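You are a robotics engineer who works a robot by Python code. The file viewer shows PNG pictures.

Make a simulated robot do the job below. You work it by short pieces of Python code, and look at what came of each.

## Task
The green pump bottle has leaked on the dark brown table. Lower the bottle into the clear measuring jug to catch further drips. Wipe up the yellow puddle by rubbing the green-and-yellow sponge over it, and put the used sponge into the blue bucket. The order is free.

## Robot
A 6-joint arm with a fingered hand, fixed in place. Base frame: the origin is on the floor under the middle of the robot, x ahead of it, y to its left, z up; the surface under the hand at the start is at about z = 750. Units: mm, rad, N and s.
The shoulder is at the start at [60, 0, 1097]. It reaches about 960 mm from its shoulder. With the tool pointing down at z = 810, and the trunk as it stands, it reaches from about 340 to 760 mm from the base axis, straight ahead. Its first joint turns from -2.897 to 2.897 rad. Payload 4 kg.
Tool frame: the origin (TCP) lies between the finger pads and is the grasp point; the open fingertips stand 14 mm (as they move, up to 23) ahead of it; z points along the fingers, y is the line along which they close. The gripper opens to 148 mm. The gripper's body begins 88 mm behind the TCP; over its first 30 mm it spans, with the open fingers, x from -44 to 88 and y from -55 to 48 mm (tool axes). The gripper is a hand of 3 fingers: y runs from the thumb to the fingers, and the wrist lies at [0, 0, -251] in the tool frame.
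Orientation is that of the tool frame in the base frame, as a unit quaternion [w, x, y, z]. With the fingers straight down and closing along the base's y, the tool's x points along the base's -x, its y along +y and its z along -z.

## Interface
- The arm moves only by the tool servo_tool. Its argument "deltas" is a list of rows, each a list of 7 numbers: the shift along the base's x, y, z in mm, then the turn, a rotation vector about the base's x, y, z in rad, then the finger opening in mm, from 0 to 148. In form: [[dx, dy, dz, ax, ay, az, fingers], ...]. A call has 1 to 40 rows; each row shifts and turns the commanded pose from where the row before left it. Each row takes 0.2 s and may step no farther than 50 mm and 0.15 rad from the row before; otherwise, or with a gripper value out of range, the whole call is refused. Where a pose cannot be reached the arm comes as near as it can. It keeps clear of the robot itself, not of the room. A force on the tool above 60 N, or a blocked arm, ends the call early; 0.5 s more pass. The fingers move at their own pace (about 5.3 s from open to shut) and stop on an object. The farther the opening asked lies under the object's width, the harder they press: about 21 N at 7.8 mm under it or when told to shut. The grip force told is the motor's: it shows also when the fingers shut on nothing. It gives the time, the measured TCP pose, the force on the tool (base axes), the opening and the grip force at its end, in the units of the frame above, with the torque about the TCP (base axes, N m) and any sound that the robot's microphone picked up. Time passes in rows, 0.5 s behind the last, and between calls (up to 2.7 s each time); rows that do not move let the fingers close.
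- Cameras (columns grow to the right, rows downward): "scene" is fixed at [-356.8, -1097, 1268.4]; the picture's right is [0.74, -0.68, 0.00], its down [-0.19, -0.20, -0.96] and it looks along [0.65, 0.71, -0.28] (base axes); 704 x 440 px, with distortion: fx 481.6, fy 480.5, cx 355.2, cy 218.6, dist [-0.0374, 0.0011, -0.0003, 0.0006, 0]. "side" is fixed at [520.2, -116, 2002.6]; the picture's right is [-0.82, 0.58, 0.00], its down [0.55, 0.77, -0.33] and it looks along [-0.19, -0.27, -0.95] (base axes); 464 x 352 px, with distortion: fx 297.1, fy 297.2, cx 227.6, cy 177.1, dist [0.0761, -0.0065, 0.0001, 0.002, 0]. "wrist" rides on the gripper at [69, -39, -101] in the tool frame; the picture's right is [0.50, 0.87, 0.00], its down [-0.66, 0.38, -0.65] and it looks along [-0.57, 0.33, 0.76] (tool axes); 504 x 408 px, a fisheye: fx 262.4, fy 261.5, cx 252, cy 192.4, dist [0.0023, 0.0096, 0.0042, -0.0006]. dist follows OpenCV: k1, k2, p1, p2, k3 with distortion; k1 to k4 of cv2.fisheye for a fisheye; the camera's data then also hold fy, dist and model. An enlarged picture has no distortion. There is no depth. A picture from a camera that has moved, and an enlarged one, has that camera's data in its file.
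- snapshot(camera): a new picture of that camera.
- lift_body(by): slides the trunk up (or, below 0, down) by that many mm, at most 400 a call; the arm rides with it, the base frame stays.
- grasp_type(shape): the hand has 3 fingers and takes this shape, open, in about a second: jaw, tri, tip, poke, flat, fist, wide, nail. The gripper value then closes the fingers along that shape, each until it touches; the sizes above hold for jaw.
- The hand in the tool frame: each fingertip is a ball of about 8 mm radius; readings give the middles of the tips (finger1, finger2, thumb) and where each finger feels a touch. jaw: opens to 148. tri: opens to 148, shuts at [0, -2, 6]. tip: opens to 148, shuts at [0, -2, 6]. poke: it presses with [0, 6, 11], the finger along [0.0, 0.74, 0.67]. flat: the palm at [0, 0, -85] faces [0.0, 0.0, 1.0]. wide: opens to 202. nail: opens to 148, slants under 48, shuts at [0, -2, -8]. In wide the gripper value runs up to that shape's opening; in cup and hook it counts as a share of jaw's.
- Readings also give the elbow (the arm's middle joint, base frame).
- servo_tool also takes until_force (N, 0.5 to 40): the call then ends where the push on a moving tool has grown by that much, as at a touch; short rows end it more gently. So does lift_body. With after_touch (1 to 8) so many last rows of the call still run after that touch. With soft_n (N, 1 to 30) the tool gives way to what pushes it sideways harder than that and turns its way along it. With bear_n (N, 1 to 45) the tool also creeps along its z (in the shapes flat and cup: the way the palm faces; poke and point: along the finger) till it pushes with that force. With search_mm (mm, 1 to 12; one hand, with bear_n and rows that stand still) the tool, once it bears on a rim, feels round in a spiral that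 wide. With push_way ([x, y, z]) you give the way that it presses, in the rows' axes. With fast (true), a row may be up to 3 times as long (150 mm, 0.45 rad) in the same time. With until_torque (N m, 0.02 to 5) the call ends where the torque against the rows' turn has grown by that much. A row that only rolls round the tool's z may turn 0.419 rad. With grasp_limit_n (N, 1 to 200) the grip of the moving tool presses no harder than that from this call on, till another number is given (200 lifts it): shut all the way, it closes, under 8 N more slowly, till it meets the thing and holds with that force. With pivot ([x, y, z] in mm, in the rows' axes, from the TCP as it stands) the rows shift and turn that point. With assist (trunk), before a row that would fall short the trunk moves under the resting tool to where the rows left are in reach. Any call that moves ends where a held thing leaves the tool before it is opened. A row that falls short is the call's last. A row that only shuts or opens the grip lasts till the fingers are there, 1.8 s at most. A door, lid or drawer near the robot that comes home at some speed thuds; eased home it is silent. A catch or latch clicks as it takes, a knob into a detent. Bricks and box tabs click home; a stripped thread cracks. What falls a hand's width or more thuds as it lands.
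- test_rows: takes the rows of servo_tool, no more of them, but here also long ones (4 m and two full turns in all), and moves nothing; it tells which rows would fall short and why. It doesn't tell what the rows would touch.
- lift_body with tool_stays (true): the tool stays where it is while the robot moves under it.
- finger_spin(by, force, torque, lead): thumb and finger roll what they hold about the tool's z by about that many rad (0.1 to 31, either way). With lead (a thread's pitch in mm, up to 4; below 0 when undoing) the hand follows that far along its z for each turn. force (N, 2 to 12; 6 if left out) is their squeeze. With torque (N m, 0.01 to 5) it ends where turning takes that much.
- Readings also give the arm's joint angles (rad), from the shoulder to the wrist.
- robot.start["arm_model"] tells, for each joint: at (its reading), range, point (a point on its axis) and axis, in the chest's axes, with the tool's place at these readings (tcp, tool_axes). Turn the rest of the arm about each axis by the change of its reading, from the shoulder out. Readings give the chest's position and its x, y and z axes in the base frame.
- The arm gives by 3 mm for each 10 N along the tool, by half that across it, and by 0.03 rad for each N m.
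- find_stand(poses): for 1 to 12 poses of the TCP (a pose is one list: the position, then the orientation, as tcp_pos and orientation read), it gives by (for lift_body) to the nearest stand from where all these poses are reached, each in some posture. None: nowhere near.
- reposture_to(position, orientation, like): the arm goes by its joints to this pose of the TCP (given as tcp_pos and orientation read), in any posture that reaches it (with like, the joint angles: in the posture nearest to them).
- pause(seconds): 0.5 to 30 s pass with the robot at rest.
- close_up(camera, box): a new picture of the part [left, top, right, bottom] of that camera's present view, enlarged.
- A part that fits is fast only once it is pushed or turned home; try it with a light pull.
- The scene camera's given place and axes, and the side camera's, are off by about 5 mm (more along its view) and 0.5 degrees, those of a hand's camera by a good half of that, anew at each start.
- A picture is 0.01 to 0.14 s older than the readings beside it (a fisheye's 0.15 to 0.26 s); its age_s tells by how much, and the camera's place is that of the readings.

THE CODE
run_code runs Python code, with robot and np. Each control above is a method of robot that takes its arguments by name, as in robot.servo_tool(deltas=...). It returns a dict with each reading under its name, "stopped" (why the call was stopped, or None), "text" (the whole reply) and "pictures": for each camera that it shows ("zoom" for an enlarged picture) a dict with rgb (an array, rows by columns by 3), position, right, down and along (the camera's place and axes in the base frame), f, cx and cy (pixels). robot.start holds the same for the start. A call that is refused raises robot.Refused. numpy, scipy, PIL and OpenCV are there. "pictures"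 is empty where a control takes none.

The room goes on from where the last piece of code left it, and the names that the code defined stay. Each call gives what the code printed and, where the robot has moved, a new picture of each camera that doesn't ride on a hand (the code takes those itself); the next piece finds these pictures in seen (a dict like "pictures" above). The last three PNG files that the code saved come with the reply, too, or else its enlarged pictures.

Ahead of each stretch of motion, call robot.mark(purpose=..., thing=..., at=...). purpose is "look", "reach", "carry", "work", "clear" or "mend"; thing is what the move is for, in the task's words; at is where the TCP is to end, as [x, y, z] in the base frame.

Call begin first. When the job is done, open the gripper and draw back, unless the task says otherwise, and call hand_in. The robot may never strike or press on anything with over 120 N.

Request:
begin()

```text
The code runs in /workdir/runs/start0.
clock: 0.0
tcp_pos: [158.3, -514.8, 1177.8]
orientation: [0.0, 0.0, 1.0, 0.001]
force: [0.5, 0.0, -0.1]
torque: [0.0, 0.01, 0.04]
gripper_width: 148.0
finger_force: 0.1
shape: jaw
fingertips: [[71.4, 40.6, 6.8], [-70.7, 40.6, 5.4], [-0.4, -82.4, 6.1]]
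joint angles: [1.381, 0.466, 0.0, 1.229, -0.534, 1.74, 2.796]
elbow: [100.3, -207.3, 1428.5]
trunk travel left (down, up): [-528.0, 62.0]
chest position: [-0.7, -0.8, 1096.9]
chest axes: [[1.0, 0.0002, 0.0003], [-0.0002, 1.0, 0.0006], [-0.0003, -0.0006, 1.0]]
at 0 s; pictures: scene, side
```

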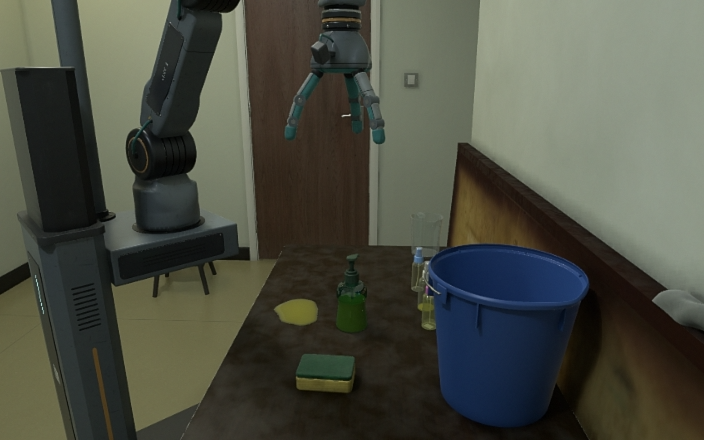

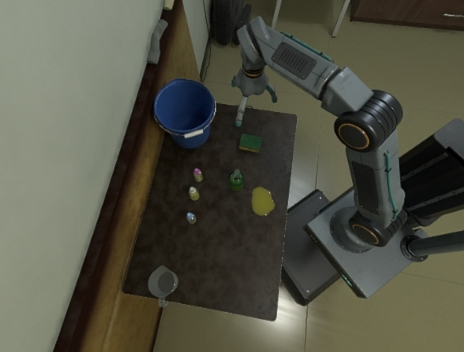

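```python
import json
for k,v in robot.start.items():
    if k!='pictures': print(k, v)
for k,v in robot.start['pictures'].items():
    print(k,{a:b for a,b in v.items() if a!='rgb'})
from PIL import Image
def save(p,name):
    Image.fromarray(np.asarray(p['rgb']).astype(np.uint8)).save(name)
def cu(cam,box,name):
    r=robot.close_up(camera=cam,box=box)
    p=r['pictures']['zoom']; save(p,name)
    print(name,np.asarray(p['rgb']).shape,{a:b for a,b in p.items() if a!='rgb'})
    return p
A=cu('scene',[260,230,400,410],'a.png')
B=cu('side',[210,120,300,230],'b.png')
C=cu('scene',[380,195,490,345],'c.png')
```

```text
stopped None
text clock: 0.0
tcp_pos: [158.3, -514.8, 1177.8]
orientation: [0.0, 0.0, 1.0, 0.001]
force: [0.5, 0.0, -0.1]
torque: [0.0, 0.01, 0.04]
gripper_width: 148.0
finger_force: 0.1
shape: jaw
fingertips: [[71.4, 40.6, 6.8], [-70.7, 40.6, 5.4], [-0.4, -82.4, 6.1]]
joint angles: [1.381, 0.466, 0.0, 1.229, -0.534, 1.74, 2.796]
elbow: [100.3, -207.3, 1428.5]
trunk travel left (down, up): [-528.0, 62.0]
chest position: [-0.7, -0.8, 1096.9]
chest axes: [[1.0, 0.0002, 0.0003], [-0.0002, 1.0, 0.0006], [-0.0003, -0.0006, 1.0]]
clock 0.0
tcp_pos [158.3, -514.8, 1177.8]
orientation [0.0, 0.0, 1.0, 0.001]
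force [0.5, 0.0, -0.1]
torque [0.0, 0.01, 0.04]
gripper_width 148.0
finger_force 0.1
shape jaw
fingertips [[71.4, 40.6, 6.8], [-70.7, 40.6, 5.4], [-0.4, -82.4, 6.1]]
joint angles [1.381, 0.466, 0.0, 1.229, -0.534, 1.74, 2.796]
elbow [100.3, -207.3, 1428.5]
trunk travel left (down, up) [-528.0, 62.0]
chest position [-0.7, -0.8, 1096.9]
chest axes [[1.0, 0.0002, 0.0003], [-0.0002, 1.0, 0.0006], [-0.0003, -0.0006, 1.0]]
arm_model {'at': [1.38125, 0.46653, 0.0, 1.22924, -0.53494, 1.73974, 2.79549], 'range': [[-2.86234, 2.86234], [-1.46608, 2.05949], [0.0, 0.0], [0.03491, 2.56563], [-2.86234, 2.86234], [-2.86234, 2.86234], [-3.00197, 3.00197]], 'point': [[60.3, 0.6, -165.5], [60.4, 0.7, 0.5], [70.4, -51.2, 105.6], [100.1, -205.3, 333.9], [119.6, -307.2, 358.9], [159.3, -513.8, 332.5], [159.3, -513.8, 262.5]], 'axis': [[-0.0003, -0.0006, -1.0], [0.9821, 0.1885, -0.0005], [0.0, 0.0, 0.0], [0.9821, 0.1885, -0.0005], [0.187, -0.9745, -0.1241], [0.8146, -0.2932, -0.5004], [-0.0003, -0.0001, -1.0]], 'slides': [False, False, False, False, False, False, False], 'tcp': [159.2, -513.8, 81.9], 'tool_axes': [[-1.0, -0.0007, 0.0003], [-0.0007, 1.0, 0.0], [-0.0003, -0.0001, -1.0]]}
scene {'position': array([ -356.8, -1097. ,  1268.4]), 'right': array([ 0.7364, -0.6766,  0.    ]), 'down': array([-0.1878, -0.2045, -0.9607]), 'along': array([ 0.65  ,  0.7074, -0.2777]), 'f': 481.6, 'cx': 355.2, 'cy': 218.6, 'fy': 480.5, 'dist': array([-0.0374,  0.0011, -0.0003,  0.0006,  0.    ]), 'model': 'radial', 'age_s': 0.087}
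wrist {'position': array([  90.8, -554.7, 1278. ]), 'right': array([-0.5011,  0.8654,  0.0013]), 'down': array([0.6551, 0.3784, 0.6539]), 'along': array([ 0.5654,  0.3285, -0.7566]), 'f': 262.4, 'cx': 252.0, 'cy': 192.4, 'fy': 261.5, 'dist': array([ 0.0023,  0.0096,  0.0042, -0.0006]), 'model': 'fisheye', 'age_s': 0.242}
side {'position': array([ 520.2, -116. , 2002.6]), 'right': array([-0.817 ,  0.5767,  0.    ]), 'down': array([ 0.5454,  0.7726, -0.325 ]), 'along': array([-0.1874, -0.2655, -0.9457]), 'f': 297.1, 'cx': 227.6, 'cy': 177.1, 'fy': 297.2, 'dist': array([ 0.0761, -0.0065,  0.0001,  0.002 ,  0.    ]), 'model': 'radial', 'age_s': 0.089}
a.png (442, 704, 3) {'position': array([ -356.8, -1097. ,  1268.4]), 'right': array([ 0.7364, -0.6766,  0.    ]), 'down': array([-0.1878, -0.2045, -0.9607]), 'along': array([ 0.65  ,  0.7074, -0.2777]), 'f': 1168.4, 'cx': 413.8, 'cy': -27.8, 'age_s': 0.087}
b.png (354, 464, 3) {'position': array([ 520.2, -116. , 2002.6]), 'right': array([-0.817 ,  0.5767,  0.    ]), 'down': array([ 0.5454,  0.7726, -0.325 ]), 'along': array([-0.1874, -0.2655, -0.9457]), 'f': 960.1, 'cx': 144.1, 'cy': 183.9, 'age_s': 0.089}
c.png (442, 704, 3) {'position': array([ -356.8, -1097. ,  1268.4]), 'right': array([ 0.7364, -0.6766,  0.    ]), 'down': array([-0.1878, -0.2045, -0.9607]), 'along': array([ 0.65  ,  0.7074, -0.2777]), 'f': 1407.6, 'cx': 117.7, 'cy': 69.1, 'age_s': 0.087}
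at 0 s; pictures: a.png, b.png, c.png
```

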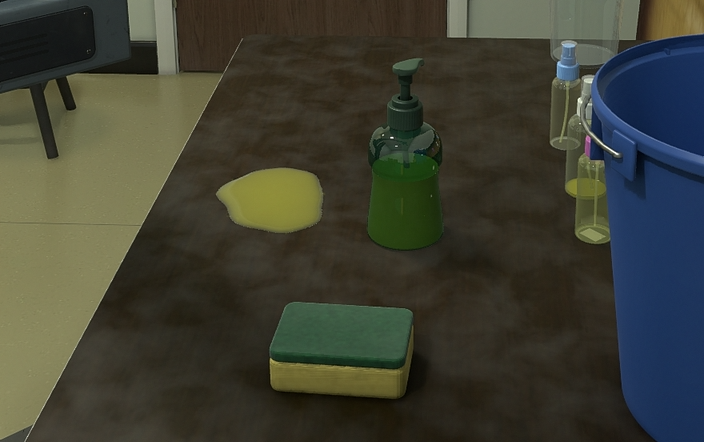

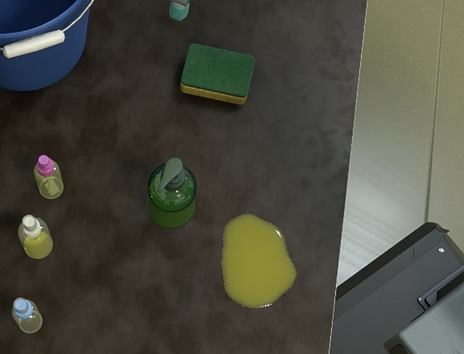

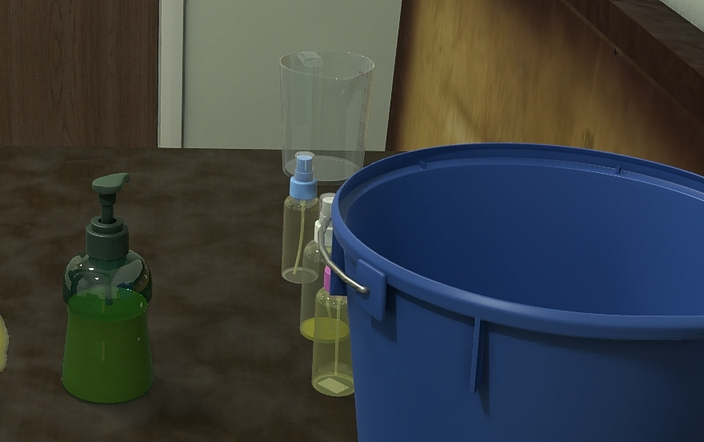

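```python
D=cu('scene',[400,205,455,260],'d.png')
E=cu('side',[133,255,193,315],'e.png')
F=cu('scene',[320,250,385,338],'f.png')
```

```text
d.png (442, 704, 3) {'position': array([ -356.8, -1097. ,  1268.4]), 'right': array([ 0.7364, -0.6766,  0.    ]), 'down': array([-0.1878, -0.2045, -0.9607]), 'along': array([ 0.65  ,  0.7074, -0.2777]), 'f': 3847.0, 'cx': -226.3, 'cy': 109.1, 'age_s': 0.087}
e.png (354, 464, 3) {'position': array([ 520.2, -116. , 2002.6]), 'right': array([-0.817 ,  0.5767,  0.    ]), 'down': array([ 0.5454,  0.7726, -0.325 ]), 'along': array([-0.1874, -0.2655, -0.9457]), 'f': 1797.1, 'cx': 618.4, 'cy': -466.0, 'age_s': 0.089}
f.png (442, 704, 3) {'position': array([ -356.8, -1097. ,  1268.4]), 'right': array([ 0.7364, -0.6766,  0.    ]), 'down': array([-0.1878, -0.2045, -0.9607]), 'along': array([ 0.65  ,  0.7074, -0.2777]), 'f': 2403.9, 'cx': 365.7, 'cy': -157.5, 'age_s': 0.087}
at 0 s; pictures: d.png, e.png, f.png
```

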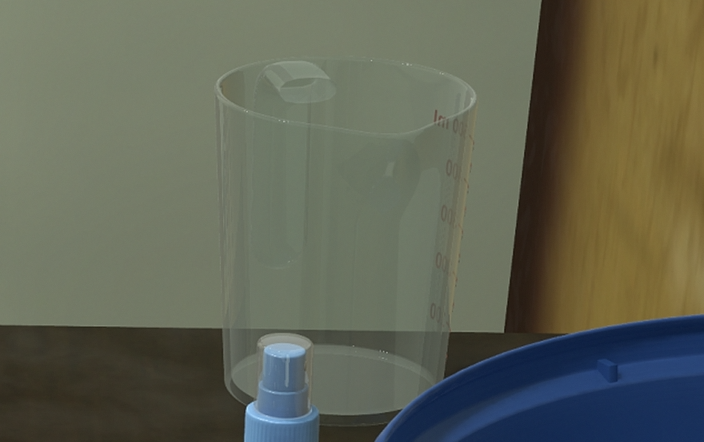

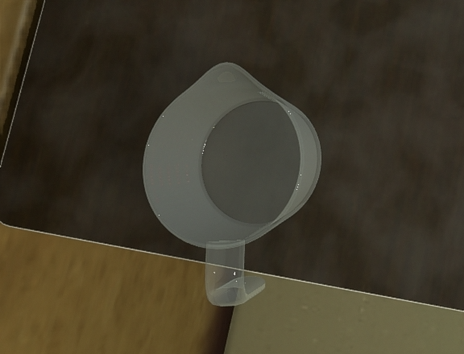

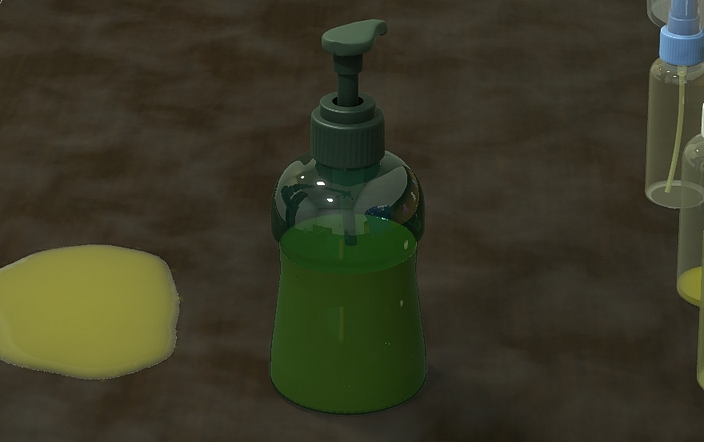

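```python
G=cu('side',[207,155,267,205],'g.png')
H=cu('side',[220,120,280,166],'h.png')
W0=robot.snapshot(camera='wrist')['pictures']['wrist']; save(W0,'w0.png')
```

```text
g.png (354, 464, 3) {'position': array([ 520.2, -116. , 2002.6]), 'right': array([-0.817 ,  0.5767,  0.    ]), 'down': array([ 0.5454,  0.7726, -0.325 ]), 'along': array([-0.1874, -0.2655, -0.9457]), 'f': 2110.4, 'cx': 165.6, 'cy': 156.6, 'age_s': 0.089}
h.png (354, 464, 3) {'position': array([ 520.2, -116. , 2002.6]), 'right': array([-0.817 ,  0.5767,  0.    ]), 'down': array([ 0.5454,  0.7726, -0.325 ]), 'along': array([-0.1874, -0.2655, -0.9457]), 'f': 2296.0, 'cx': 59.6, 'cy': 439.9, 'age_s': 0.089}
at 0 s; pictures: g.png, h.png, w0.png
```

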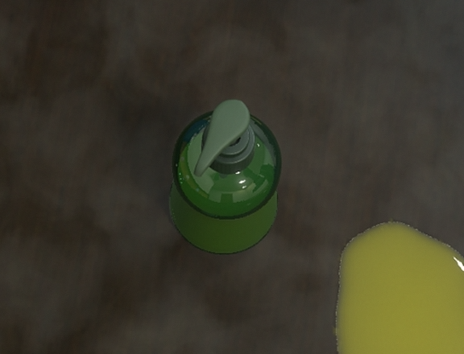

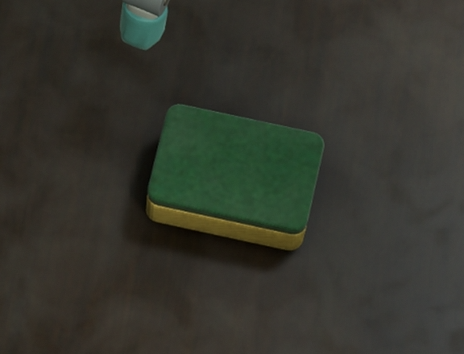

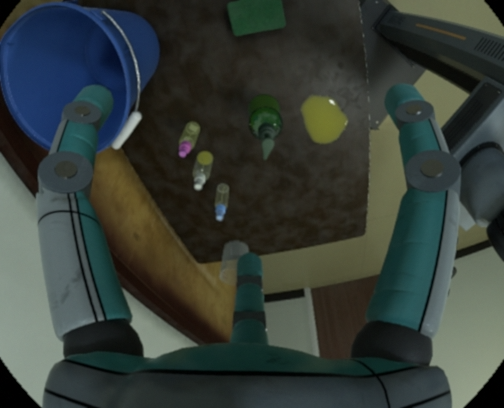

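```python
import cv2
from scipy.spatial.transform import Rotation as Rot
from scipy.optimize import least_squares
np.set_printoptions(precision=2,suppress=True)
def axes(p): return np.array([p['right'],p['down'],p['along']],float)
def ray(p,u,v):
    f=p['f'];fy=p.get('fy',f)
    K=np.array([[f,0,p['cx']],[0,fy,p['cy']],[0,0,1.]])
    if p.get('model')=='fisheye':
        x=(u-p['cx'])/f;y=(v-p['cy'])/fy;td=np.hypot(x,y);k=p['dist'];t=td
        for i in range(30): t=td/(1+k[0]*t**2+k[1]*t**4+k[2]*t**6+k[3]*t**8)
        d=np.array([x/td*np.sin(t),y/td*np.sin(t),np.cos(t)])
    elif 'dist' in p:
        x,y=cv2.undistortPoints(np.array([[[u,v]]],float),K,np.array(p['dist'],float))[0,0]; d=np.array([x,y,1])
    else: d=np.array([(u-p['cx'])/f,(v-p['cy'])/fy,1])
    d=d@axes(p); return np.array(p['position'],float),d/np.linalg.norm(d)
def proj(p,P):
    P=np.atleast_2d(P).astype(float); c=(P-p['position'])@axes(p).T
    f=p['f'];fy=p.get('fy',f)
    if p.get('model')=='fisheye':
        r=np.hypot(c[:,0],c[:,1]);t=np.arctan2(r,c[:,2]);k=p['dist'];td=t*(1+k[0]*t**2+k[1]*t**4+k[2]*t**6+k[3]*t**8)
        return np.c_[f*td*c[:,0]/r+p['cx'],fy*td*c[:,1]/r+p['cy']]
    if 'dist' in p:
        K=np.array([[f,0,p['cx']],[0,fy,p['cy']],[0,0,1.]])
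        return cv2.projectPoints(c,np.zeros(3),np.zeros(3),K,np.array(p['dist'],float))[0][:,0]
    return np.c_[f*c[:,0]/c[:,2]+p['cx'],fy*c[:,1]/c[:,2]+p['cy']]
def onz(p,u,v,z):
    o,d=ray(p,u,v); return o+d*(z-o[2])/d[2]
def tri(*obs):
    M=np.zeros((3,3));b=np.zeros(3);rs=[ray(*o) for o in obs]
    for o,d in rs:
        Q=np.eye(3)-np.outer(d,d);M+=Q;b+=Q@o
    P=np.linalg.solve(M,b)
    return P,np.array([np.linalg.norm(np.cross(P-o,d)) for o,d in rs])
print('sponge top corners')
print(tri((A,287,301),(H,308,235),(W0,287,28)))
print(tri((A,414,308),(H,146,202),(W0,235,37)))
print(tri((A,405,364),(H,172,101)))
print(tri((A,268,356),(H,327,135)))
print('pump top',tri((F,346,33),(G,232,116)))
print('nozzle',tri((F,384,24),(G,199,170),(W0,265,159)))
print('puddle tip',tri((A,217,195),(B,297,273),(W0,348,122)))
print('jug rim ctr',tri((D,347,94),(E,221,166)))
print('jug bot ctr',tri((D,335,385),(E,261,162)))
print('table corner',tri((A,243,38),(robot.start['pictures']['side'],275,321),(W0,366,235)))
print('blue spray top',tri((C,304,156),(B,20,304),(W0,220,218)))
for z in (745,750,755): print(z,onz(A,217,195,z),onz(B,297,273,z),onz(W0,348,122,z))
```

```text
sponge top corners
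(array([  92.06, -476.56,  794.51]), array([4.51, 1.97, 5.66]))
(array([ 154.53, -546.53,  794.82]), array([4.04, 2.33, 4.45]))
(array([ 104.51, -588.2 ,  793.58]), array([1.38, 1.38]))
(array([  42.58, -517.99,  792.99]), array([2.28, 2.28]))
pump top (array([ 261.2 , -416.08,  921.82]), array([2.37, 2.37]))
nozzle (array([ 291.33, -407.81,  911.97]), array([4.87, 3.2 , 5.85]))
puddle tip (array([ 182.81, -246.  ,  764.12]), array([5.59, 1.44, 7.  ]))
jug rim ctr (array([ 714.67, -243.05,  883.07]), array([1.44, 1.44]))
jug bot ctr (array([ 712.56, -243.82,  770.46]), array([0.5, 0.5]))
table corner (array([453.19, 101.21, 760.64]), array([8.89, 4.11, 6.61]))
blue spray top (array([ 501.54, -396.18,  872.11]), array([5.7 , 3.32, 6.39]))
745 [ 199.83 -208.53  745.  ] [ 176.25 -247.39  745.  ] [ 191.83 -239.4   745.  ]
750 [ 194.51 -217.02  750.  ] [ 177.62 -246.87  750.  ] [ 190.88 -242.36  750.  ]
755 [ 189.19 -225.5   755.  ] [ 178.98 -246.35  755.  ] [ 189.93 -245.32  755.  ]
at 0 s; pictures: none, as the robot has not moved
```

```python
I1=cu('scene',[270,0,400,150],'i1.png')
I2=cu('side',[222,62,292,132],'i2.png')
W1=cu('wrist',[170,0,370,170],'w1.png')
def q2R(q): return Rot.from_quat([q[1],q[2],q[3],q[0]])
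s=robot.start
tips0=np.array(s['tcp_pos'])+q2R(s['orientation']).apply(np.array(s['fingertips']))
print(tips0,proj(I1,tips0),proj(I2,tips0),proj(W0,tips0))
```

```text
i1.png (442, 704, 3) {'position': array([ -356.8, -1097. ,  1268.4]), 'right': array([ 0.74, -0.68,  0.  ]), 'down': array([-0.19, -0.2 , -0.96]), 'along': array([ 0.65,  0.71, -0.28]), 'f': 1396.8, 'cx': 411.3, 'cy': 641.0, 'age_s': 0.087}
i2.png (354, 464, 3) {'position': array([ 520.2, -116. , 2002.6]), 'right': array([-0.82,  0.58,  0.  ]), 'down': array([ 0.55,  0.77, -0.33]), 'along': array([-0.19, -0.27, -0.95]), 'f': 1527.1, 'cx': 81.9, 'cy': 584.8, 'age_s': 0.089}
w1.png (504, 504, 3) {'position': array([  90.8, -554.7, 1278. ]), 'right': array([-0.5 ,  0.87,  0.  ]), 'down': array([0.66, 0.38, 0.65]), 'along': array([ 0.57,  0.33, -0.76]), 'f': 504.9, 'cx': 200.9, 'cy': 521.3, 'age_s': 0.242}
[[  86.9  -474.19 1171.08]
 [ 229.   -474.19 1172.48]
 [ 158.7  -597.19 1171.54]] [[236.42 424.47]
 [427.75 401.78]
 [492.2  434.15]] [[315.79 199.62]
 [133.11 313.97]
 [109.67 119.82]] [[403.58 103.65]
 [252.4  264.29]
 [101.03 104.98]]
at 0 s; pictures: i1.png, i2.png, w1.png
```

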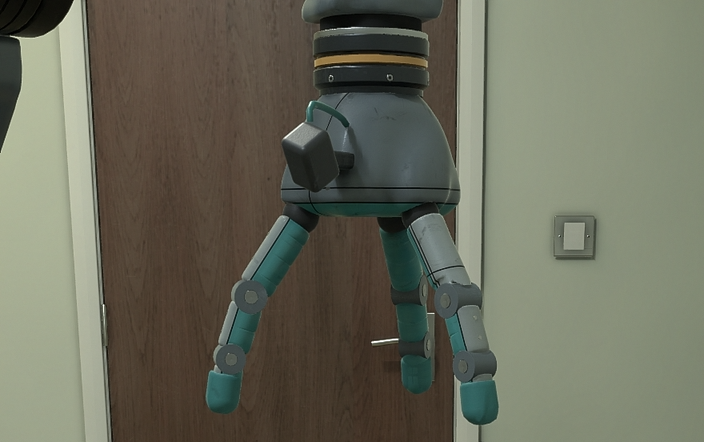

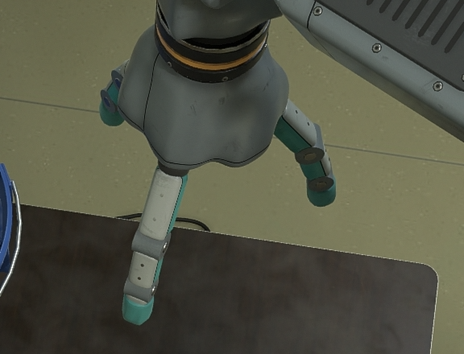

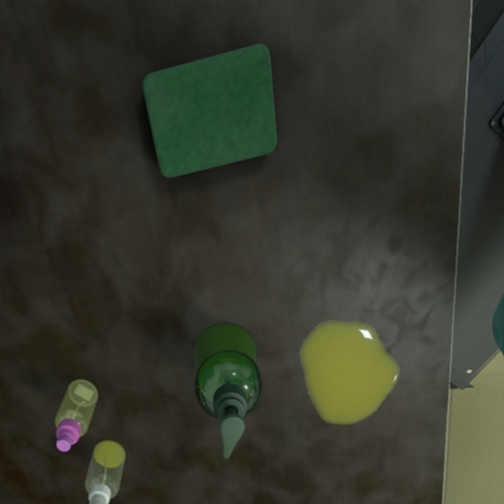

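```python
S0=robot.start['pictures']['scene'];D0=robot.start['pictures']['side']
def camof(p):
    pos=np.array(p['position'])
    if np.linalg.norm(pos-S0['position'])<1: return 'scene'
    if np.linalg.norm(pos-D0['position'])<1: return 'side'
    return 'wrist'
CAL={'scene':np.zeros(6),'side':np.zeros(6),'wrist':np.zeros(6)}
def fix(p,cal=None):
    c=(cal or CAL)[camof(p)]; Ax=axes(p)
    q=dict(p); A2=Rot.from_rotvec(c[3:]).as_matrix()@Ax
    q['position']=np.array(p['position'])+c[:3]@Ax; q['right'],q['down'],q['along']=A2
    return q
known=[(tips0[0],[(I1,222.5,399),(I2,321,193)]),(tips0[1],[(I1,417,380),(I2,137,309)]),(tips0[2],[(I1,479.5,409),(I2,113,113)])]
pts={
'sp1':[(A,286,301),(H,308,235),(W1,278,151)],
'sp2':[(A,415,308),(H,146,202),(W1,163,180)],
'sp3':[(A,405,364),(H,171,101),(W1,142,75)],
'sp4':[(A,268,356),(H,327,135),(W1,268,42)],
'noz':[(F,384,24),(G,199,171),(W1,226.5,457)],
'pump':[(F,346,33),(G,232,116),(W1,232,427)],
'pud':[(A,217,195),(B,297,273),(W1,399,370)],
'blue':[(C,304,156),(B,20,304),(W0,220,218)],
'white':[(C,328,197),(B,28,221),(W0,198,187)],
'pink':[(B,43,160),(W1,64,443)],
'tc':[(A,243,38),(D0,275.5,321),(W0,366,235)],
'jugr':[(D,347,94),(E,221,166)],
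}
def ba():
    names=list(pts)
    x0=np.r_[np.zeros(18),np.concatenate([tri(*pts[n])[0] for n in names])]
    def res(x):
        cal={'scene':x[:6],'side':x[6:12],'wrist':x[12:18]}
        r=[]
        for k,sc in (('scene',1),('side',1),('wrist',.55)):
            r+=list(cal[k][:3]/(np.array([4,4,7])*sc))+list(cal[k][3:]/(0.008*sc))
        for P,obs in known+[(x[18+3*i:21+3*i],pts[n]) for i,n in enumerate(names)]:
            for p,u,v in obs:
                sg=0.8 if p['f']<600 else 1.5 if p['f']<2000 else 2.5
                r+=list((proj(fix(p,cal),P)[0]-[u,v])/sg)
        return np.array(r)
    o=least_squares(res,x0,x_scale=np.r_[np.tile([1,1,1,.001,.001,.001],3),np.ones(len(x0)-18)])
    x=o.x
    CAL.update({'scene':x[:6],'side':x[6:12],'wrist':x[12:18]})
    for k in CAL: print(k,CAL[k][:3],np.degrees(CAL[k][3:]))
    for i,n in enumerate(names): print(n,x[18+3*i:21+3*i])
    print(o.fun[18:])
ba()
```

```text
scene [3.72 7.61 3.03] [ 0.37 -0.24  0.07]
side [0.28 0.53 5.06] [ 0.1   0.18 -0.12]
wrist [1.53 1.01 1.5 ] [-0.13  0.01 -0.02]
sp1 [  93.82 -479.12  781.6 ]
sp2 [ 157.01 -549.75  781.59]
sp3 [ 107.32 -593.03  780.61]
sp4 [  45.91 -522.45  779.75]
noz [ 296.18 -407.8   899.87]
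pump [ 263.99 -421.88  907.84]
pud [ 185.59 -246.46  749.67]
blue [ 507.52 -397.59  859.99]
white [ 441.92 -477.32  864.49]
pink [ 383.35 -536.05  858.27]
tc [457.88 102.7  747.12]
jugr [ 721.71 -247.67  865.39]
[ 0.35  0.59 -0.15  0.13 -0.53 -0.62  0.11 -0.19  0.21  0.18  0.14  0.37
  0.56  0.43 -0.56 -0.8   0.7   0.22 -0.31  0.44  0.03 -0.88  0.    0.44
 -0.56  0.    0.05  0.15 -0.35  0.06  0.53 -0.06 -0.17  0.29  0.29 -0.17
 -1.11 -0.02 -0.15  0.19 -0.69  0.09  0.51  0.28 -0.18 -0.44  0.5   0.15
  0.01 -0.92 -0.61  1.12 -0.03 -0.84  0.01 -0.02  0.38  0.19 -0.41  0.04
  0.95  0.    1.12  0.02  0.49  0.21  0.49  0.3  -0.23  0.03  0.12 -0.39
  0.76  0.16 -0.73 -0.57 -0.4   0.07 -0.38 -0.11]
at 0 s; pictures: none, as the robot has not moved
```

```python
fA,fB,fC,fD,fE,fF,fG,fH,fW1,fW0,fS0,fD0=[fix(p) for p in (A,B,C,D,E,F,G,H,W1,W0,S0,D0)]
print('collar top',tri((fF,347,100),(fG,231,139),(fW1,230,405)))
print('shoulder',tri((fF,348,212),(fG,227,165),(fW1,228,384)))
def onplane(p,u,v,P0,n):
    o,d=ray(p,u,v); return o+d*np.dot(P0-o,n)/np.dot(d,n)
bc=np.array([262.5,-422.5,0]); n=bc-fF['position'];n[2]=0;n/=np.linalg.norm(n)
for nm,l,r,v in [('head',321,375,40),('neck',333,363,62),('stem',337,358,85),('ring',319,375,103),('ring b',319,375,116),('collar t',311,384,120),('collar b',311,385,158),('shoulder',272,425,212),('waist',280,417,280),('base',270,427,372)]:
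    a=onplane(fF,l,v,bc,n);b=onplane(fF,r,v,bc,n);print(nm,(a+b)/2,np.linalg.norm(a-b))
def fitcircle(obs,x0):
    def res(x):
        t=np.linspace(0,2*np.pi,1500);Pc=np.c_[x[0]+x[3]*np.cos(t),x[1]+x[3]*np.sin(t),np.full_like(t,x[2])]
        r=[]
        for p,uv in obs:
            q=proj(p,Pc)
            for w in uv:
                i=np.argmin(np.linalg.norm(q-w,axis=1)); i=min(i,len(t)-2); tg=q[i+1]-q[i];tg/=np.linalg.norm(tg)
                r.append(tg[0]*(w[1]-q[i][1])-tg[1]*(w[0]-q[i][0]))
        return r
    o=least_squares(res,x0,diff_step=1e-4);return o.x,np.abs(o.fun).max()
print('jug rim',fitcircle([(fD,[(216,90),(477,98),(340,57),(260,62),(430,68),(250,113)]),(fE,[(142,166),(163,115),(165,223),(221,247),(300,166),(293,128),(285,213)])],[720,-247,865,50]))
print('jug bot',fitcircle([(fD,[(224,380),(340,427),(380,422),(240,405)]),(fE,[(321,160),(305,202),(305,119)])],[720,-247,750,45]))
print('jug bot in',fitcircle([(fD,[(231,378),(340,345),(400,356),(340,415)]),(fE,[(201,160),(262,223),(262,100),(218,205),(218,119)])],[720,-247,750,45]))
print('bottle base',fitcircle([(fF,[(270,374),(427,374),(349,414),(300,404),(400,403)]),(fG,[(169,205),(278,205),(224,254)]),(fW1,[(225,323),(195,352),(256,352)])],[262,-422,752,35]))
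K1=cu('side',[140,65,230,160],'k1.png');K2=cu('scene',[415,230,600,435],'k2.png')
def puddle(p,z=750):
    im=np.asarray(p['rgb']).astype(int)
    m=((im[...,0]-im[...,2]>35)&(im[...,1]-im[...,2]>35)&(im[...,0]>85)&(abs(im[...,0]-im[...,1])<20)).astype(np.uint8)
    n,lab=cv2.connectedComponents(m); u,v=proj(p,[205,-300,z])[0].astype(int)
    c=max(cv2.findContours((lab==lab[v,u]).astype(np.uint8),cv2.RETR_EXTERNAL,cv2.CHAIN_APPROX_NONE)[0],key=len)[:,0]
    return np.array([onz(p,a,b,z) for a,b in c])
for p in (fA,fB,fW1):
    c=puddle(p);print(c.min(0),c.max(0),c.mean(0))
PUD=puddle(fB)
print('table',[onz(fD0,*uv,750) for uv in [(297,114),(276,321),(122,292),(216,104)]])
```

```text
collar top (array([ 263.98, -421.35,  875.83]), array([2.53, 2.26, 3.44]))
shoulder (array([ 265.06, -421.24,  827.1 ]), array([0.73, 0.67, 1.04]))
head [ 263.26 -423.19  905.61] 21.966898995537917
neck [ 263.26 -423.19  896.01] 12.23780959040423
stem [ 263.11 -423.05  885.93] 8.591442822556518
ring [ 262.96 -422.92  877.99] 22.96289215086138
ring b [ 262.96 -422.92  872.24] 23.000929705801223
collar t [ 263.11 -423.06  870.47] 29.99875316655264
collar b [ 263.27 -423.2   853.52] 30.557843364988152
shoulder [ 263.43 -423.35  829.16] 63.620762125332355
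waist [ 263.44 -423.36  797.99] 57.471763868094115
base [ 263.46 -423.37  754.93] 66.65995230220011
jug rim (array([ 719.96, -248.54,  867.02,   46.96]), np.float64(2.550494550029948))
jug bot (array([ 718.33, -246.42,  750.4 ,   37.64]), np.float64(1.0940910898102094))
jug bot in (array([ 719.24, -248.98,  755.32,   37.74]), np.float64(1.5443420013531248))
bottle base (array([ 265.43, -421.24,  752.95,   33.36]), np.float64(1.0652733126024811))
k1.png (354, 464, 3) {'position': array([ 520.2, -116. , 2002.6]), 'right': array([-0.82,  0.58,  0.  ]), 'down': array([ 0.55,  0.77, -0.33]), 'along': array([-0.19, -0.27, -0.95]), 'f': 1120.9, 'cx': 391.8, 'cy': 418.5, 'age_s': 0.089}
k2.png (442, 704, 3) {'position': array([ -356.8, -1097. ,  1268.4]), 'right': array([ 0.74, -0.68,  0.  ]), 'down': array([-0.19, -0.2 , -0.96]), 'along': array([ 0.65,  0.71, -0.28]), 'f': 1015.8, 'cx': 26.3, 'cy': -24.2, 'age_s': 0.087}
[ 167.88 -352.43  750.  ] [ 275.48 -232.66  750.  ] [ 218.86 -290.13  750.  ]
[ 167.83 -355.94  750.  ] [ 274.13 -236.04  750.  ] [ 219.07 -293.8   750.  ]
[ 168.25 -354.5   750.  ] [ 274.09 -235.85  750.  ] [ 217.52 -294.06  750.  ]
table [array([-173.54, -535.23,  750.  ]), array([458.12, 101.65, 750.  ]), array([ 880.68, -321.01,  750.  ]), array([ 107.59, -803.93,  750.  ])]
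at 0 s; pictures: k1.png, k2.png
```

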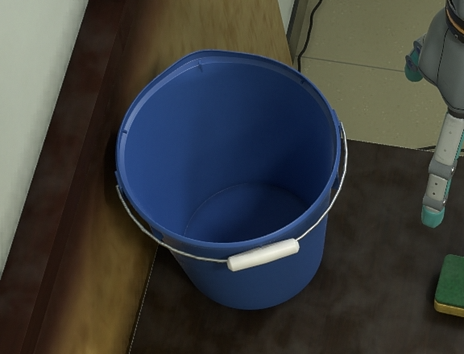

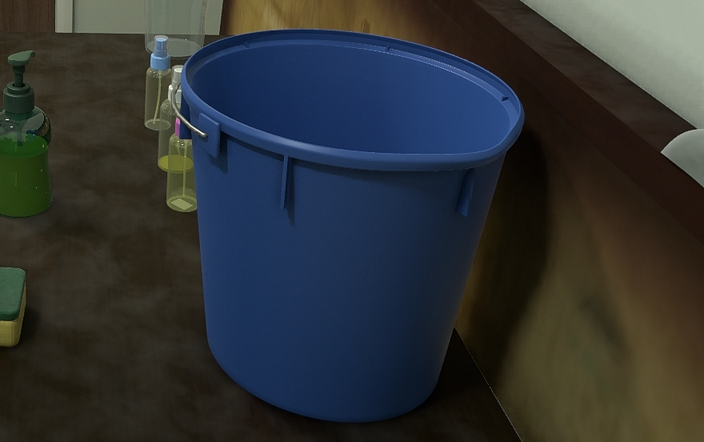

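```python
fK1,fK2=fix(K1),fix(K2)
print('bucket rim',fitcircle([(fK1,[(116,160),(341,145),(230,252),(140,95),(310,81),(310,214),(150,227)]),(fK2,[(182,77),(300,29),(420,44),(220,42),(330,156),(230,125),(490,74)])],[200,-750,980,110]))
print('bucket base',fitcircle([(fK1,[(250,309),(300,292),(200,291),(320,262)]),(fK2,[(208,350),(260,400),(350,421),(420,405)])],[200,-750,750,85]))
J1=cu('wrist',[205,230,275,290],'j1.png')
def overlay(p,curves,name,scale=2,gain=1.0):
    im=cv2.resize(np.clip(np.asarray(p['rgb']).astype(float)*gain,0,255).astype(np.uint8),None,fx=scale,fy=scale,interpolation=cv2.INTER_CUBIC)
    for c in curves:
        for u,v in proj(p,c):
            if abs(u)<5000 and abs(v)<5000: cv2.circle(im,(int(round((u+.5)*scale-.5)),int(round((v+.5)*scale-.5))),1,(255,0,0),-1)
    Image.fromarray(im).save(name)
def circ(x,y,z,r,n=48):
    t=np.linspace(0,2*np.pi,n,endpoint=False);return np.c_[x+r*np.cos(t),y+r*np.sin(t),np.full(n,z)]
overlay(fE,[circ(720,-248.5,867,47),circ(719.5,-248.5,750,38)],'o1.png',3,1.7)
overlay(fD,[circ(720,-248.5,867,47),circ(719.5,-248.5,750,38)],'o2.png',2,1.4)
```

```text
bucket rim (array([ 287.97, -750.21,  972.26,  119.03]), np.float64(2.310351058747143))
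bucket base (array([ 285.04, -751.95,  753.85,   88.8 ]), np.float64(2.011241946835161))
j1.png (504, 504, 3) {'position': array([  90.8, -554.7, 1278. ]), 'right': array([-0.5 ,  0.87,  0.  ]), 'down': array([0.66, 0.38, 0.65]), 'along': array([ 0.57,  0.33, -0.76]), 'f': 1786.0, 'cx': 339.2, 'cy': -230.9, 'age_s': 0.242}
at 0 s; pictures: j1.png, o1.png, o2.png
```

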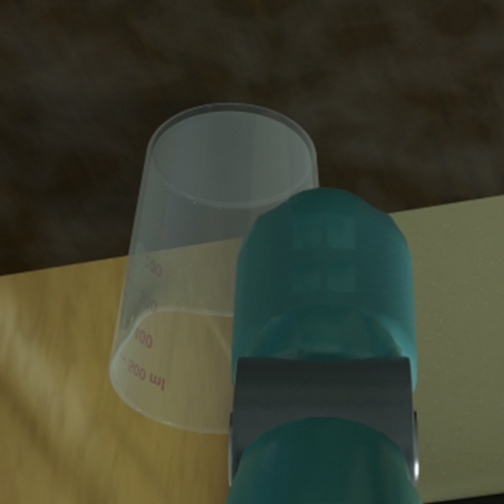

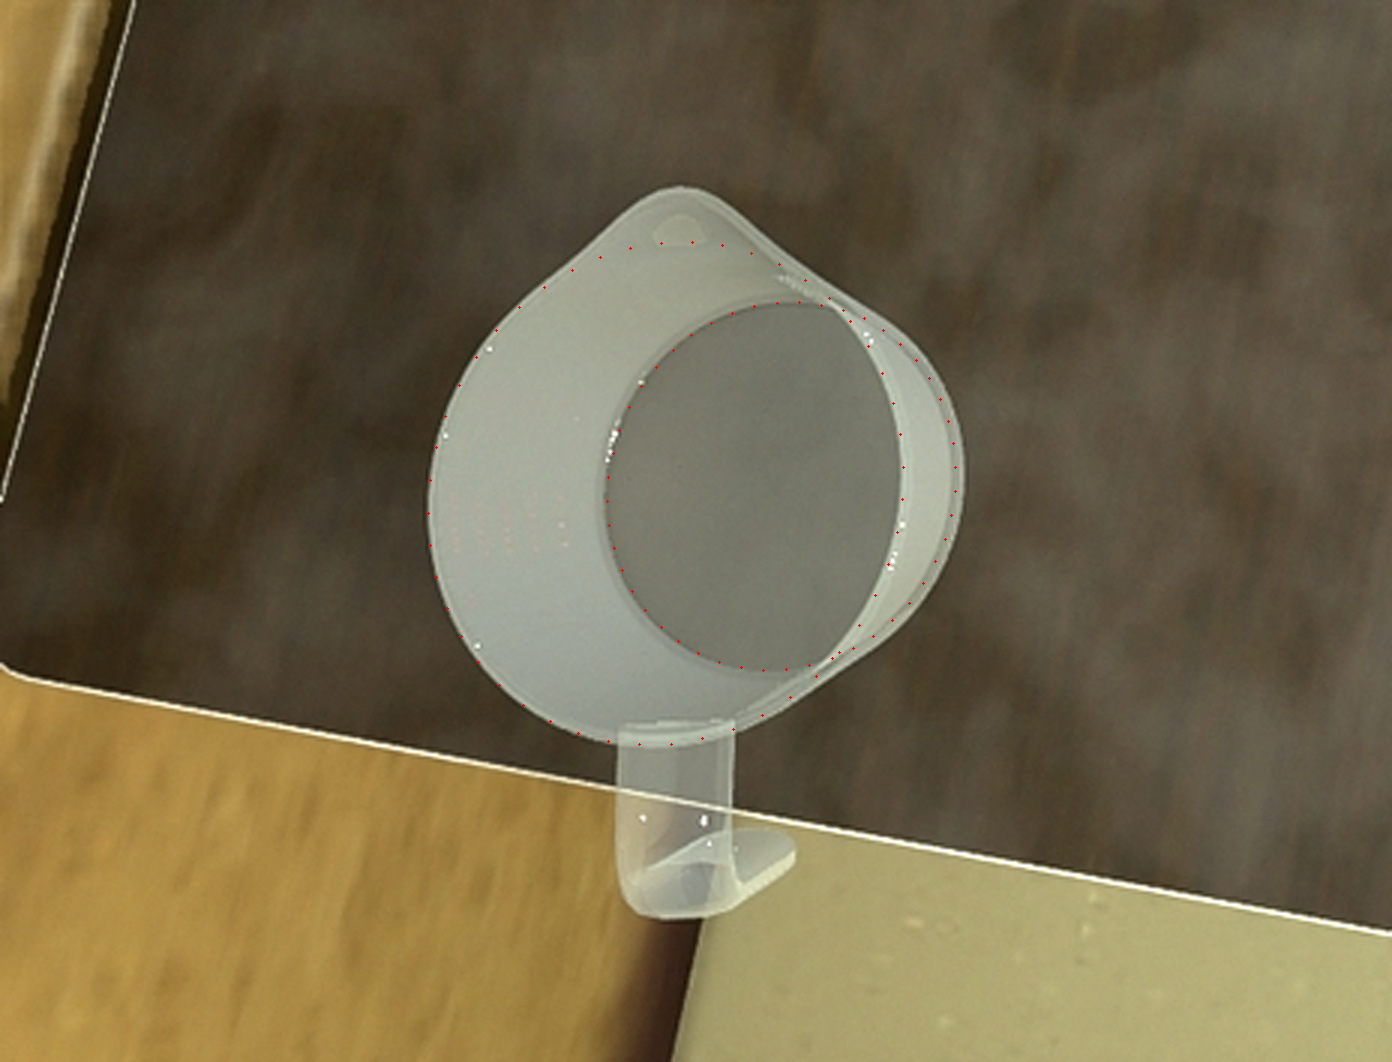

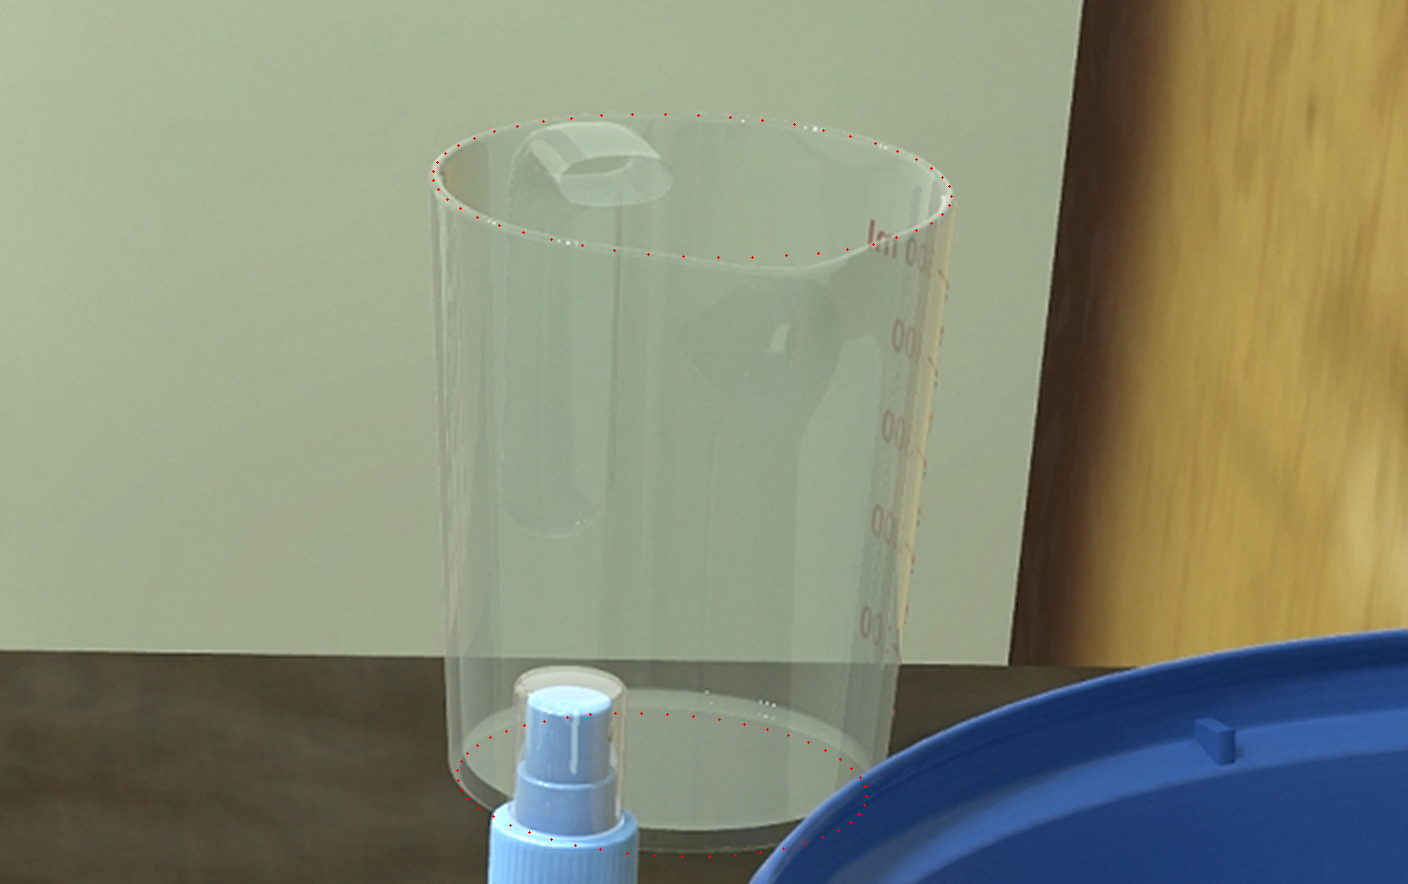

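```python
Rdown=Rot.from_quat([0,1,0,0])
def ori(thumb_deg,tilt_deg=0,tilt_dir=None):
    # thumb_deg: base direction in which the thumb stands; fingers lean toward tilt_dir
    R=Rot.from_euler('z',thumb_deg+90,degrees=True)*Rdown
    a=np.radians(thumb_deg if tilt_dir is None else tilt_dir)
    ax=np.cross([0,0,-1],[np.cos(a),np.sin(a),0])
    return Rot.from_rotvec(ax*np.radians(tilt_deg))*R
def R2q(R): x,y,z,w=R.as_quat(); return [w,x,y,z]
last=robot.start
def cur(): return np.array(last['tcp_pos'],float),q2R(last['orientation'])
def longrows(poses,g=60):
    p,R=cur();rows=[]
    for P,Q in poses:
        rows.append([*map(float,np.array(P)-p),*map(float,(Q*R.inv()).as_rotvec()),g]);p,R=np.array(P,float),Q
    return rows
for t in (5,7,9):
    print(t,ori(-36,t).apply([0,0,1]))
    ps=[([265,-421,945],ori(-36,t)),([265,-421,868],ori(-36,t)),([280,-410,1010],ori(-36,t)),([720,-248.5,1010],ori(-21,t)),([720,-248.5,870],ori(-21,t))]
    print(robot.test_rows(deltas=longrows(ps))['text'])
ps=[([101,-536,850],ori(-48.5)),([101,-536,772],ori(-48.5)),([219,-294,772],ori(-48.5)),([190,-265,772],ori(-48.5)),([245,-225,772],ori(-48.5)),([150,-320,772],ori(-48.5)),([219,-400,1030],ori(-48.5)),([288,-750,1030],ori(-48.5)),([288,-750,800],ori(-48.5))]
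print(robot.test_rows(deltas=longrows(ps))['text'])
```

```text
5 [ 0.07 -0.05 -1.  ]
every row is in reach
fingertips at the last pose, as now bent (base frame): [[657.0, -300.0, 861.0], [708.0, -168.0, 861.0], [797.0, -278.0, 872.0]]
7 [ 0.1  -0.07 -0.99]
every row is in reach
fingertips at the last pose, as now bent (base frame): [[658.0, -300.0, 859.0], [709.0, -168.0, 859.0], [797.0, -278.0, 874.0]]
9 [ 0.13 -0.09 -0.99]
every row is in reach
fingertips at the last pose, as now bent (base frame): [[658.0, -300.0, 858.0], [709.0, -168.0, 858.0], [797.0, -278.0, 877.0]]
would fall short: row 5, 8, 9 (row 5: joint 6 at its end (1 is at the shoulder); short by 13.0 mm and 0.017 rad; no clear posture reaches the last pose from here; with assist the robot looks for a place from which the rows are in reach)
fingertips at the last pose, as now bent (base frame): [[208.0, -766.0, 794.0], [314.0, -672.0, 794.0], [343.0, -811.0, 794.0]]
at 0 s; pictures: scene, side
```

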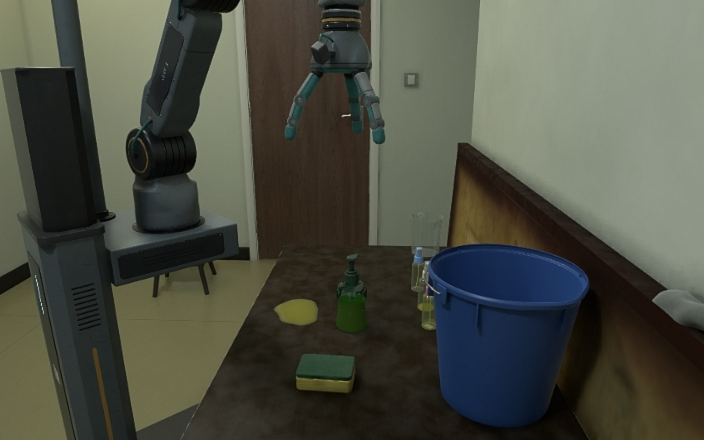

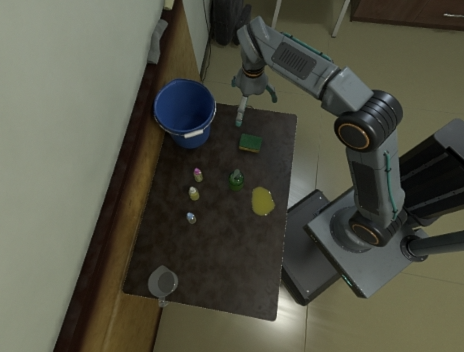

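```python
AM=robot.start['arm_model'];q0=np.array(AM['at']);RNG=np.array(AM['range'])
def fk(q,chest=None,allp=False):
    chest=np.array(last['chest position'] if chest is None else chest)
    R=np.eye(3);t=np.zeros(3);P=[]
    for i in range(7):
        p=np.array(AM['point'][i]);P.append(R@p+t+chest)
        Ri=Rot.from_rotvec(np.array(AM['axis'][i])*(q[i]-q0[i])).as_matrix()
        t=R@(p-Ri@p)+t;R=R@Ri
    out=(R@np.array(AM['tcp'])+t+chest,Rot.from_matrix(R@np.array(AM['tool_axes']).T))
    return out+(P,) if allp else out
IDX=[0,1,3,4,5,6]
def ik(P,Q,q,chest=None):
    def res(x):
        qq=np.zeros(7);qq[IDX]=x;p,R=fk(qq,chest);return np.r_[p-P,300*(R*Q.inv()).as_rotvec()]
    o=least_squares(res,np.array(q)[IDX]);qq=np.zeros(7);qq[IDX]=o.x;return qq,np.linalg.norm(o.fun)
def chain(ps,chest=None,q=None):
    q=np.array(last['joint angles'] if q is None else q);p,R=fk(q,chest)
    for P,Q in ps:
        for s in np.linspace(0,1,6)[1:]:
            q,e=ik(p+(np.array(P)-p)*s,Rot.from_rotvec((Q*R.inv()).as_rotvec()*s)*R,q,chest)
        p,R=np.array(P,float),Q
        print(np.array(P),q,round(e,1),'LIM' if ((q<RNG[:,0]-1e-6)|(q>RNG[:,1]+1e-6)).any() else '')
    return q
t=6
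chain([([265,-421,945],ori(-36,t)),([265,-421,868],ori(-36,t)),([280,-410,1010],ori(-36,t)),([720,-248.5,1005],ori(-21,t)),([720,-248.5,870],ori(-21,t))]+ps[:-2]+[([275,-710,1030],ori(-48.5,20,-73)),([288,-750,850],ori(-48.5,22,-73))])
```

```text
[ 265 -421  945] [ 1.14  0.52  0.    1.97 -0.07  0.65  2.38] 0.0 
[ 265 -421  868] [1.14 0.67 0.   2.01 0.04 0.43 2.38] 0.0 
[ 280 -410 1010] [ 1.1   0.4   0.    1.92 -0.15  0.85  2.39] 0.0 
[ 720.  -248.5 1005. ] [ 0.36  1.09  0.    0.57 -0.5   1.65  2.65] 0.0 
[ 720.  -248.5  870. ] [ 0.36  1.19  0.    0.79 -0.35  1.25  2.8 ] 0.0 
[ 101 -536  850] [ 1.49  0.85  0.    1.64 -0.19  0.75  2.3 ] 0.0 
[ 101 -536  772] [ 1.49  1.01  0.    1.62 -0.15  0.6   2.34] 0.0 
[ 219 -294  772] [ 1.07  0.82  0.    2.37  0.   -0.06  2.94] 0.0 
[ 190 -265  772] [ 1.11  0.82  0.    2.5   0.05 -0.21  2.93] 0.0 
[ 245 -225  772] [ 0.88  0.82  0.    2.51  0.05 -0.22  3.17] 0.0 LIM
[ 150 -320  772] [ 1.3   0.82  0.    2.38  0.01 -0.07  2.72] 0.0 
[ 219 -400 1030] [ 1.19  0.35  0.    1.93 -0.27  1.01  2.52] 0.0 
[ 275 -710 1030] [ 1.28  0.96  0.    0.81 -0.33  1.2   2.38] 0.0 
[ 288 -750  850] [ 1.28  1.3   0.    0.67 -0.24  0.92  2.47] 0.0
at 0 s; pictures: none, as the robot has not moved
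```

```python
from scipy.spatial.transform import Slerp
from scipy.ndimage import gaussian_filter1d
def plan(wps,g,vmax=42,wmax=0.12,blend=25,acc=16,start=None,g0=None):
    p,R=start or cur()
    Ps=[p]+[np.array(w[0],float) for w in wps];Rs=[R]+[w[1] for w in wps]
    L=[max(np.linalg.norm(Ps[i+1]-Ps[i]),(Rs[i+1]*Rs[i].inv()).magnitude()*vmax/wmax,1e-3) for i in range(len(wps))]
    S=np.r_[0,np.cumsum(L)];N=max(int(S[-1]),20);s=np.linspace(0,S[-1],N+1)
    rv=np.array([(r*R.inv()).as_rotvec() for r in Rs]);X=np.c_[np.array(Ps),rv]
    Y=np.array([np.interp(s,S,X[:,k]) for k in range(6)]).T
    if len(wps)>1 and blend:
        ext=np.r_[2*Y[0]-Y[:0:-1],Y,2*Y[-1]-Y[-2::-1]];Y=gaussian_filter1d(ext,blend*N/S[-1],axis=0)[N:2*N+1]
    n=1
    while True:
        v=np.minimum(vmax,acc*(np.minimum(np.arange(n),np.arange(n)[::-1])+.5))
        if v.sum()>=S[-1]:break
        n+=1
    ss=np.r_[0,np.cumsum(v)]*S[-1]/v.sum()
    Z=np.array([np.interp(ss,s,Y[:,k]) for k in range(6)]).T
    rows=[]
    for i in range(n):
        w=(Rot.from_rotvec(Z[i+1,3:])*Rot.from_rotvec(Z[i,3:]).inv()).as_rotvec()
        gg=g(Z[i+1,:3]) if callable(g) else g
        rows.append([*map(float,Z[i+1,:3]-Z[i,:3]),*map(float,w),float(gg)])
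    return rows
def go(rows,**kw):
    global last
    r=robot.servo_tool(deltas=rows,**kw);last=r;print(r['text']);return r
def snap(name,cam='wrist'):
    p=robot.snapshot(camera=cam)['pictures'][cam];save(p,name);return p
RB=ori(-36,6)
robot.mark(purpose='reach',thing='green pump bottle',at=[264.5,-421,868])
go(plan([([255,-429,1010],RB),([264.5,-421,945],RB)],72))
W2=snap('w2.png')
```

```text
clock: 3.1
tcp_pos: [263.4, -420.7, 944.0]
orientation: [0.024, -0.452, 0.891, -0.047]
force: [-0.5, -0.2, 0.2]
torque: [0.01, -0.04, -0.04]
gripper_width: 71.1
finger_force: 0.0
shape: jaw
fingertips: [[37.4, 21.5, 5.3], [-38.7, 22.0, 6.1], [0.1, -44.5, 5.5]]
joint angles: [1.147, 0.515, 0.0, 1.981, -0.066, 0.642, 2.381]
elbow: [150.5, -205.4, 1419.9]
joints allow a turn about the tool's z of: [0.524, -5.411]
trunk travel left (down, up): [-528.0, 62.0]
chest position: [-0.4, -0.6, 1096.9]
chest axes: [[1.0, 0.0, 0.0001], [0.0, 1.0, 0.0005], [-0.0001, -0.0005, 1.0]]
at 3 s; pictures: scene, side, w2.png
```

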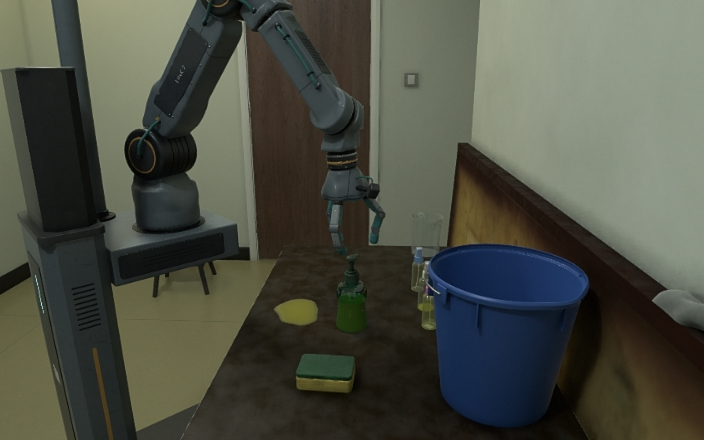

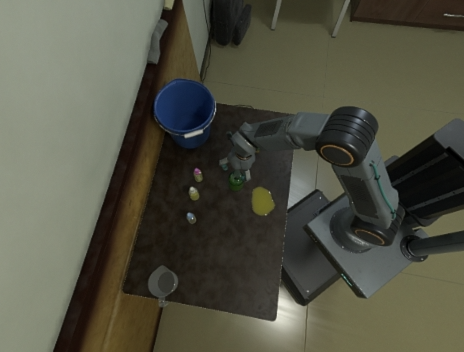

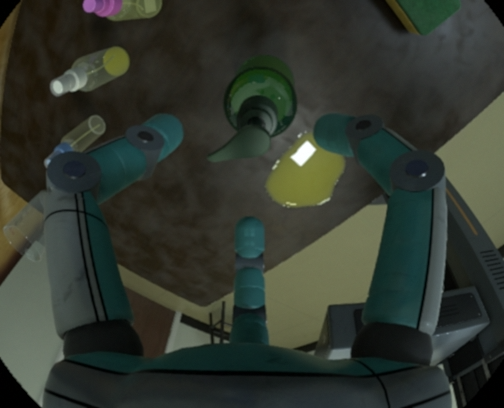

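```python
def tipsnow():
    p,R=cur();return p+R.apply(np.array(last['fingertips']))
W3=cu('wrist',[190,40,330,180],'w3.png');S3=cu('scene',[300,200,405,340],'s3.png')
def bottle(x,y,dz=0): return [circ(x,y,871+dz,15.1,24),circ(x,y,853+dz,15.3,24),circ(x,y,828+dz,31.8),circ(x,y,754+dz,33.3),circ(x,y,878+dz,11.5,16)]
overlay(fix(W3),bottle(264.5,-421),'o1.png',2,1.8)
overlay(fix(S3),bottle(264.5,-421)+[tipsnow()],'o2.png',2,1.6)
```

```text
w3.png (504, 504, 3) {'position': array([ 245.9, -493. , 1048.1]), 'right': array([-0.99,  0.1 , -0.09]), 'down': array([0.03, 0.79, 0.61]), 'along': array([ 0.14,  0.6 , -0.79]), 'f': 796.0, 'cx': 222.1, 'cy': 541.4, 'age_s': 0.222}
s3.png (442, 704, 3) {'position': array([ -356.8, -1097. ,  1268.4]), 'right': array([ 0.74, -0.68,  0.  ]), 'down': array([-0.19, -0.2 , -0.96]), 'along': array([ 0.65,  0.71, -0.28]), 'f': 1511.0, 'cx': 360.4, 'cy': 58.5, 'age_s': 0.1}
at 3 s; pictures: s3.png, o1.png, o2.png
```

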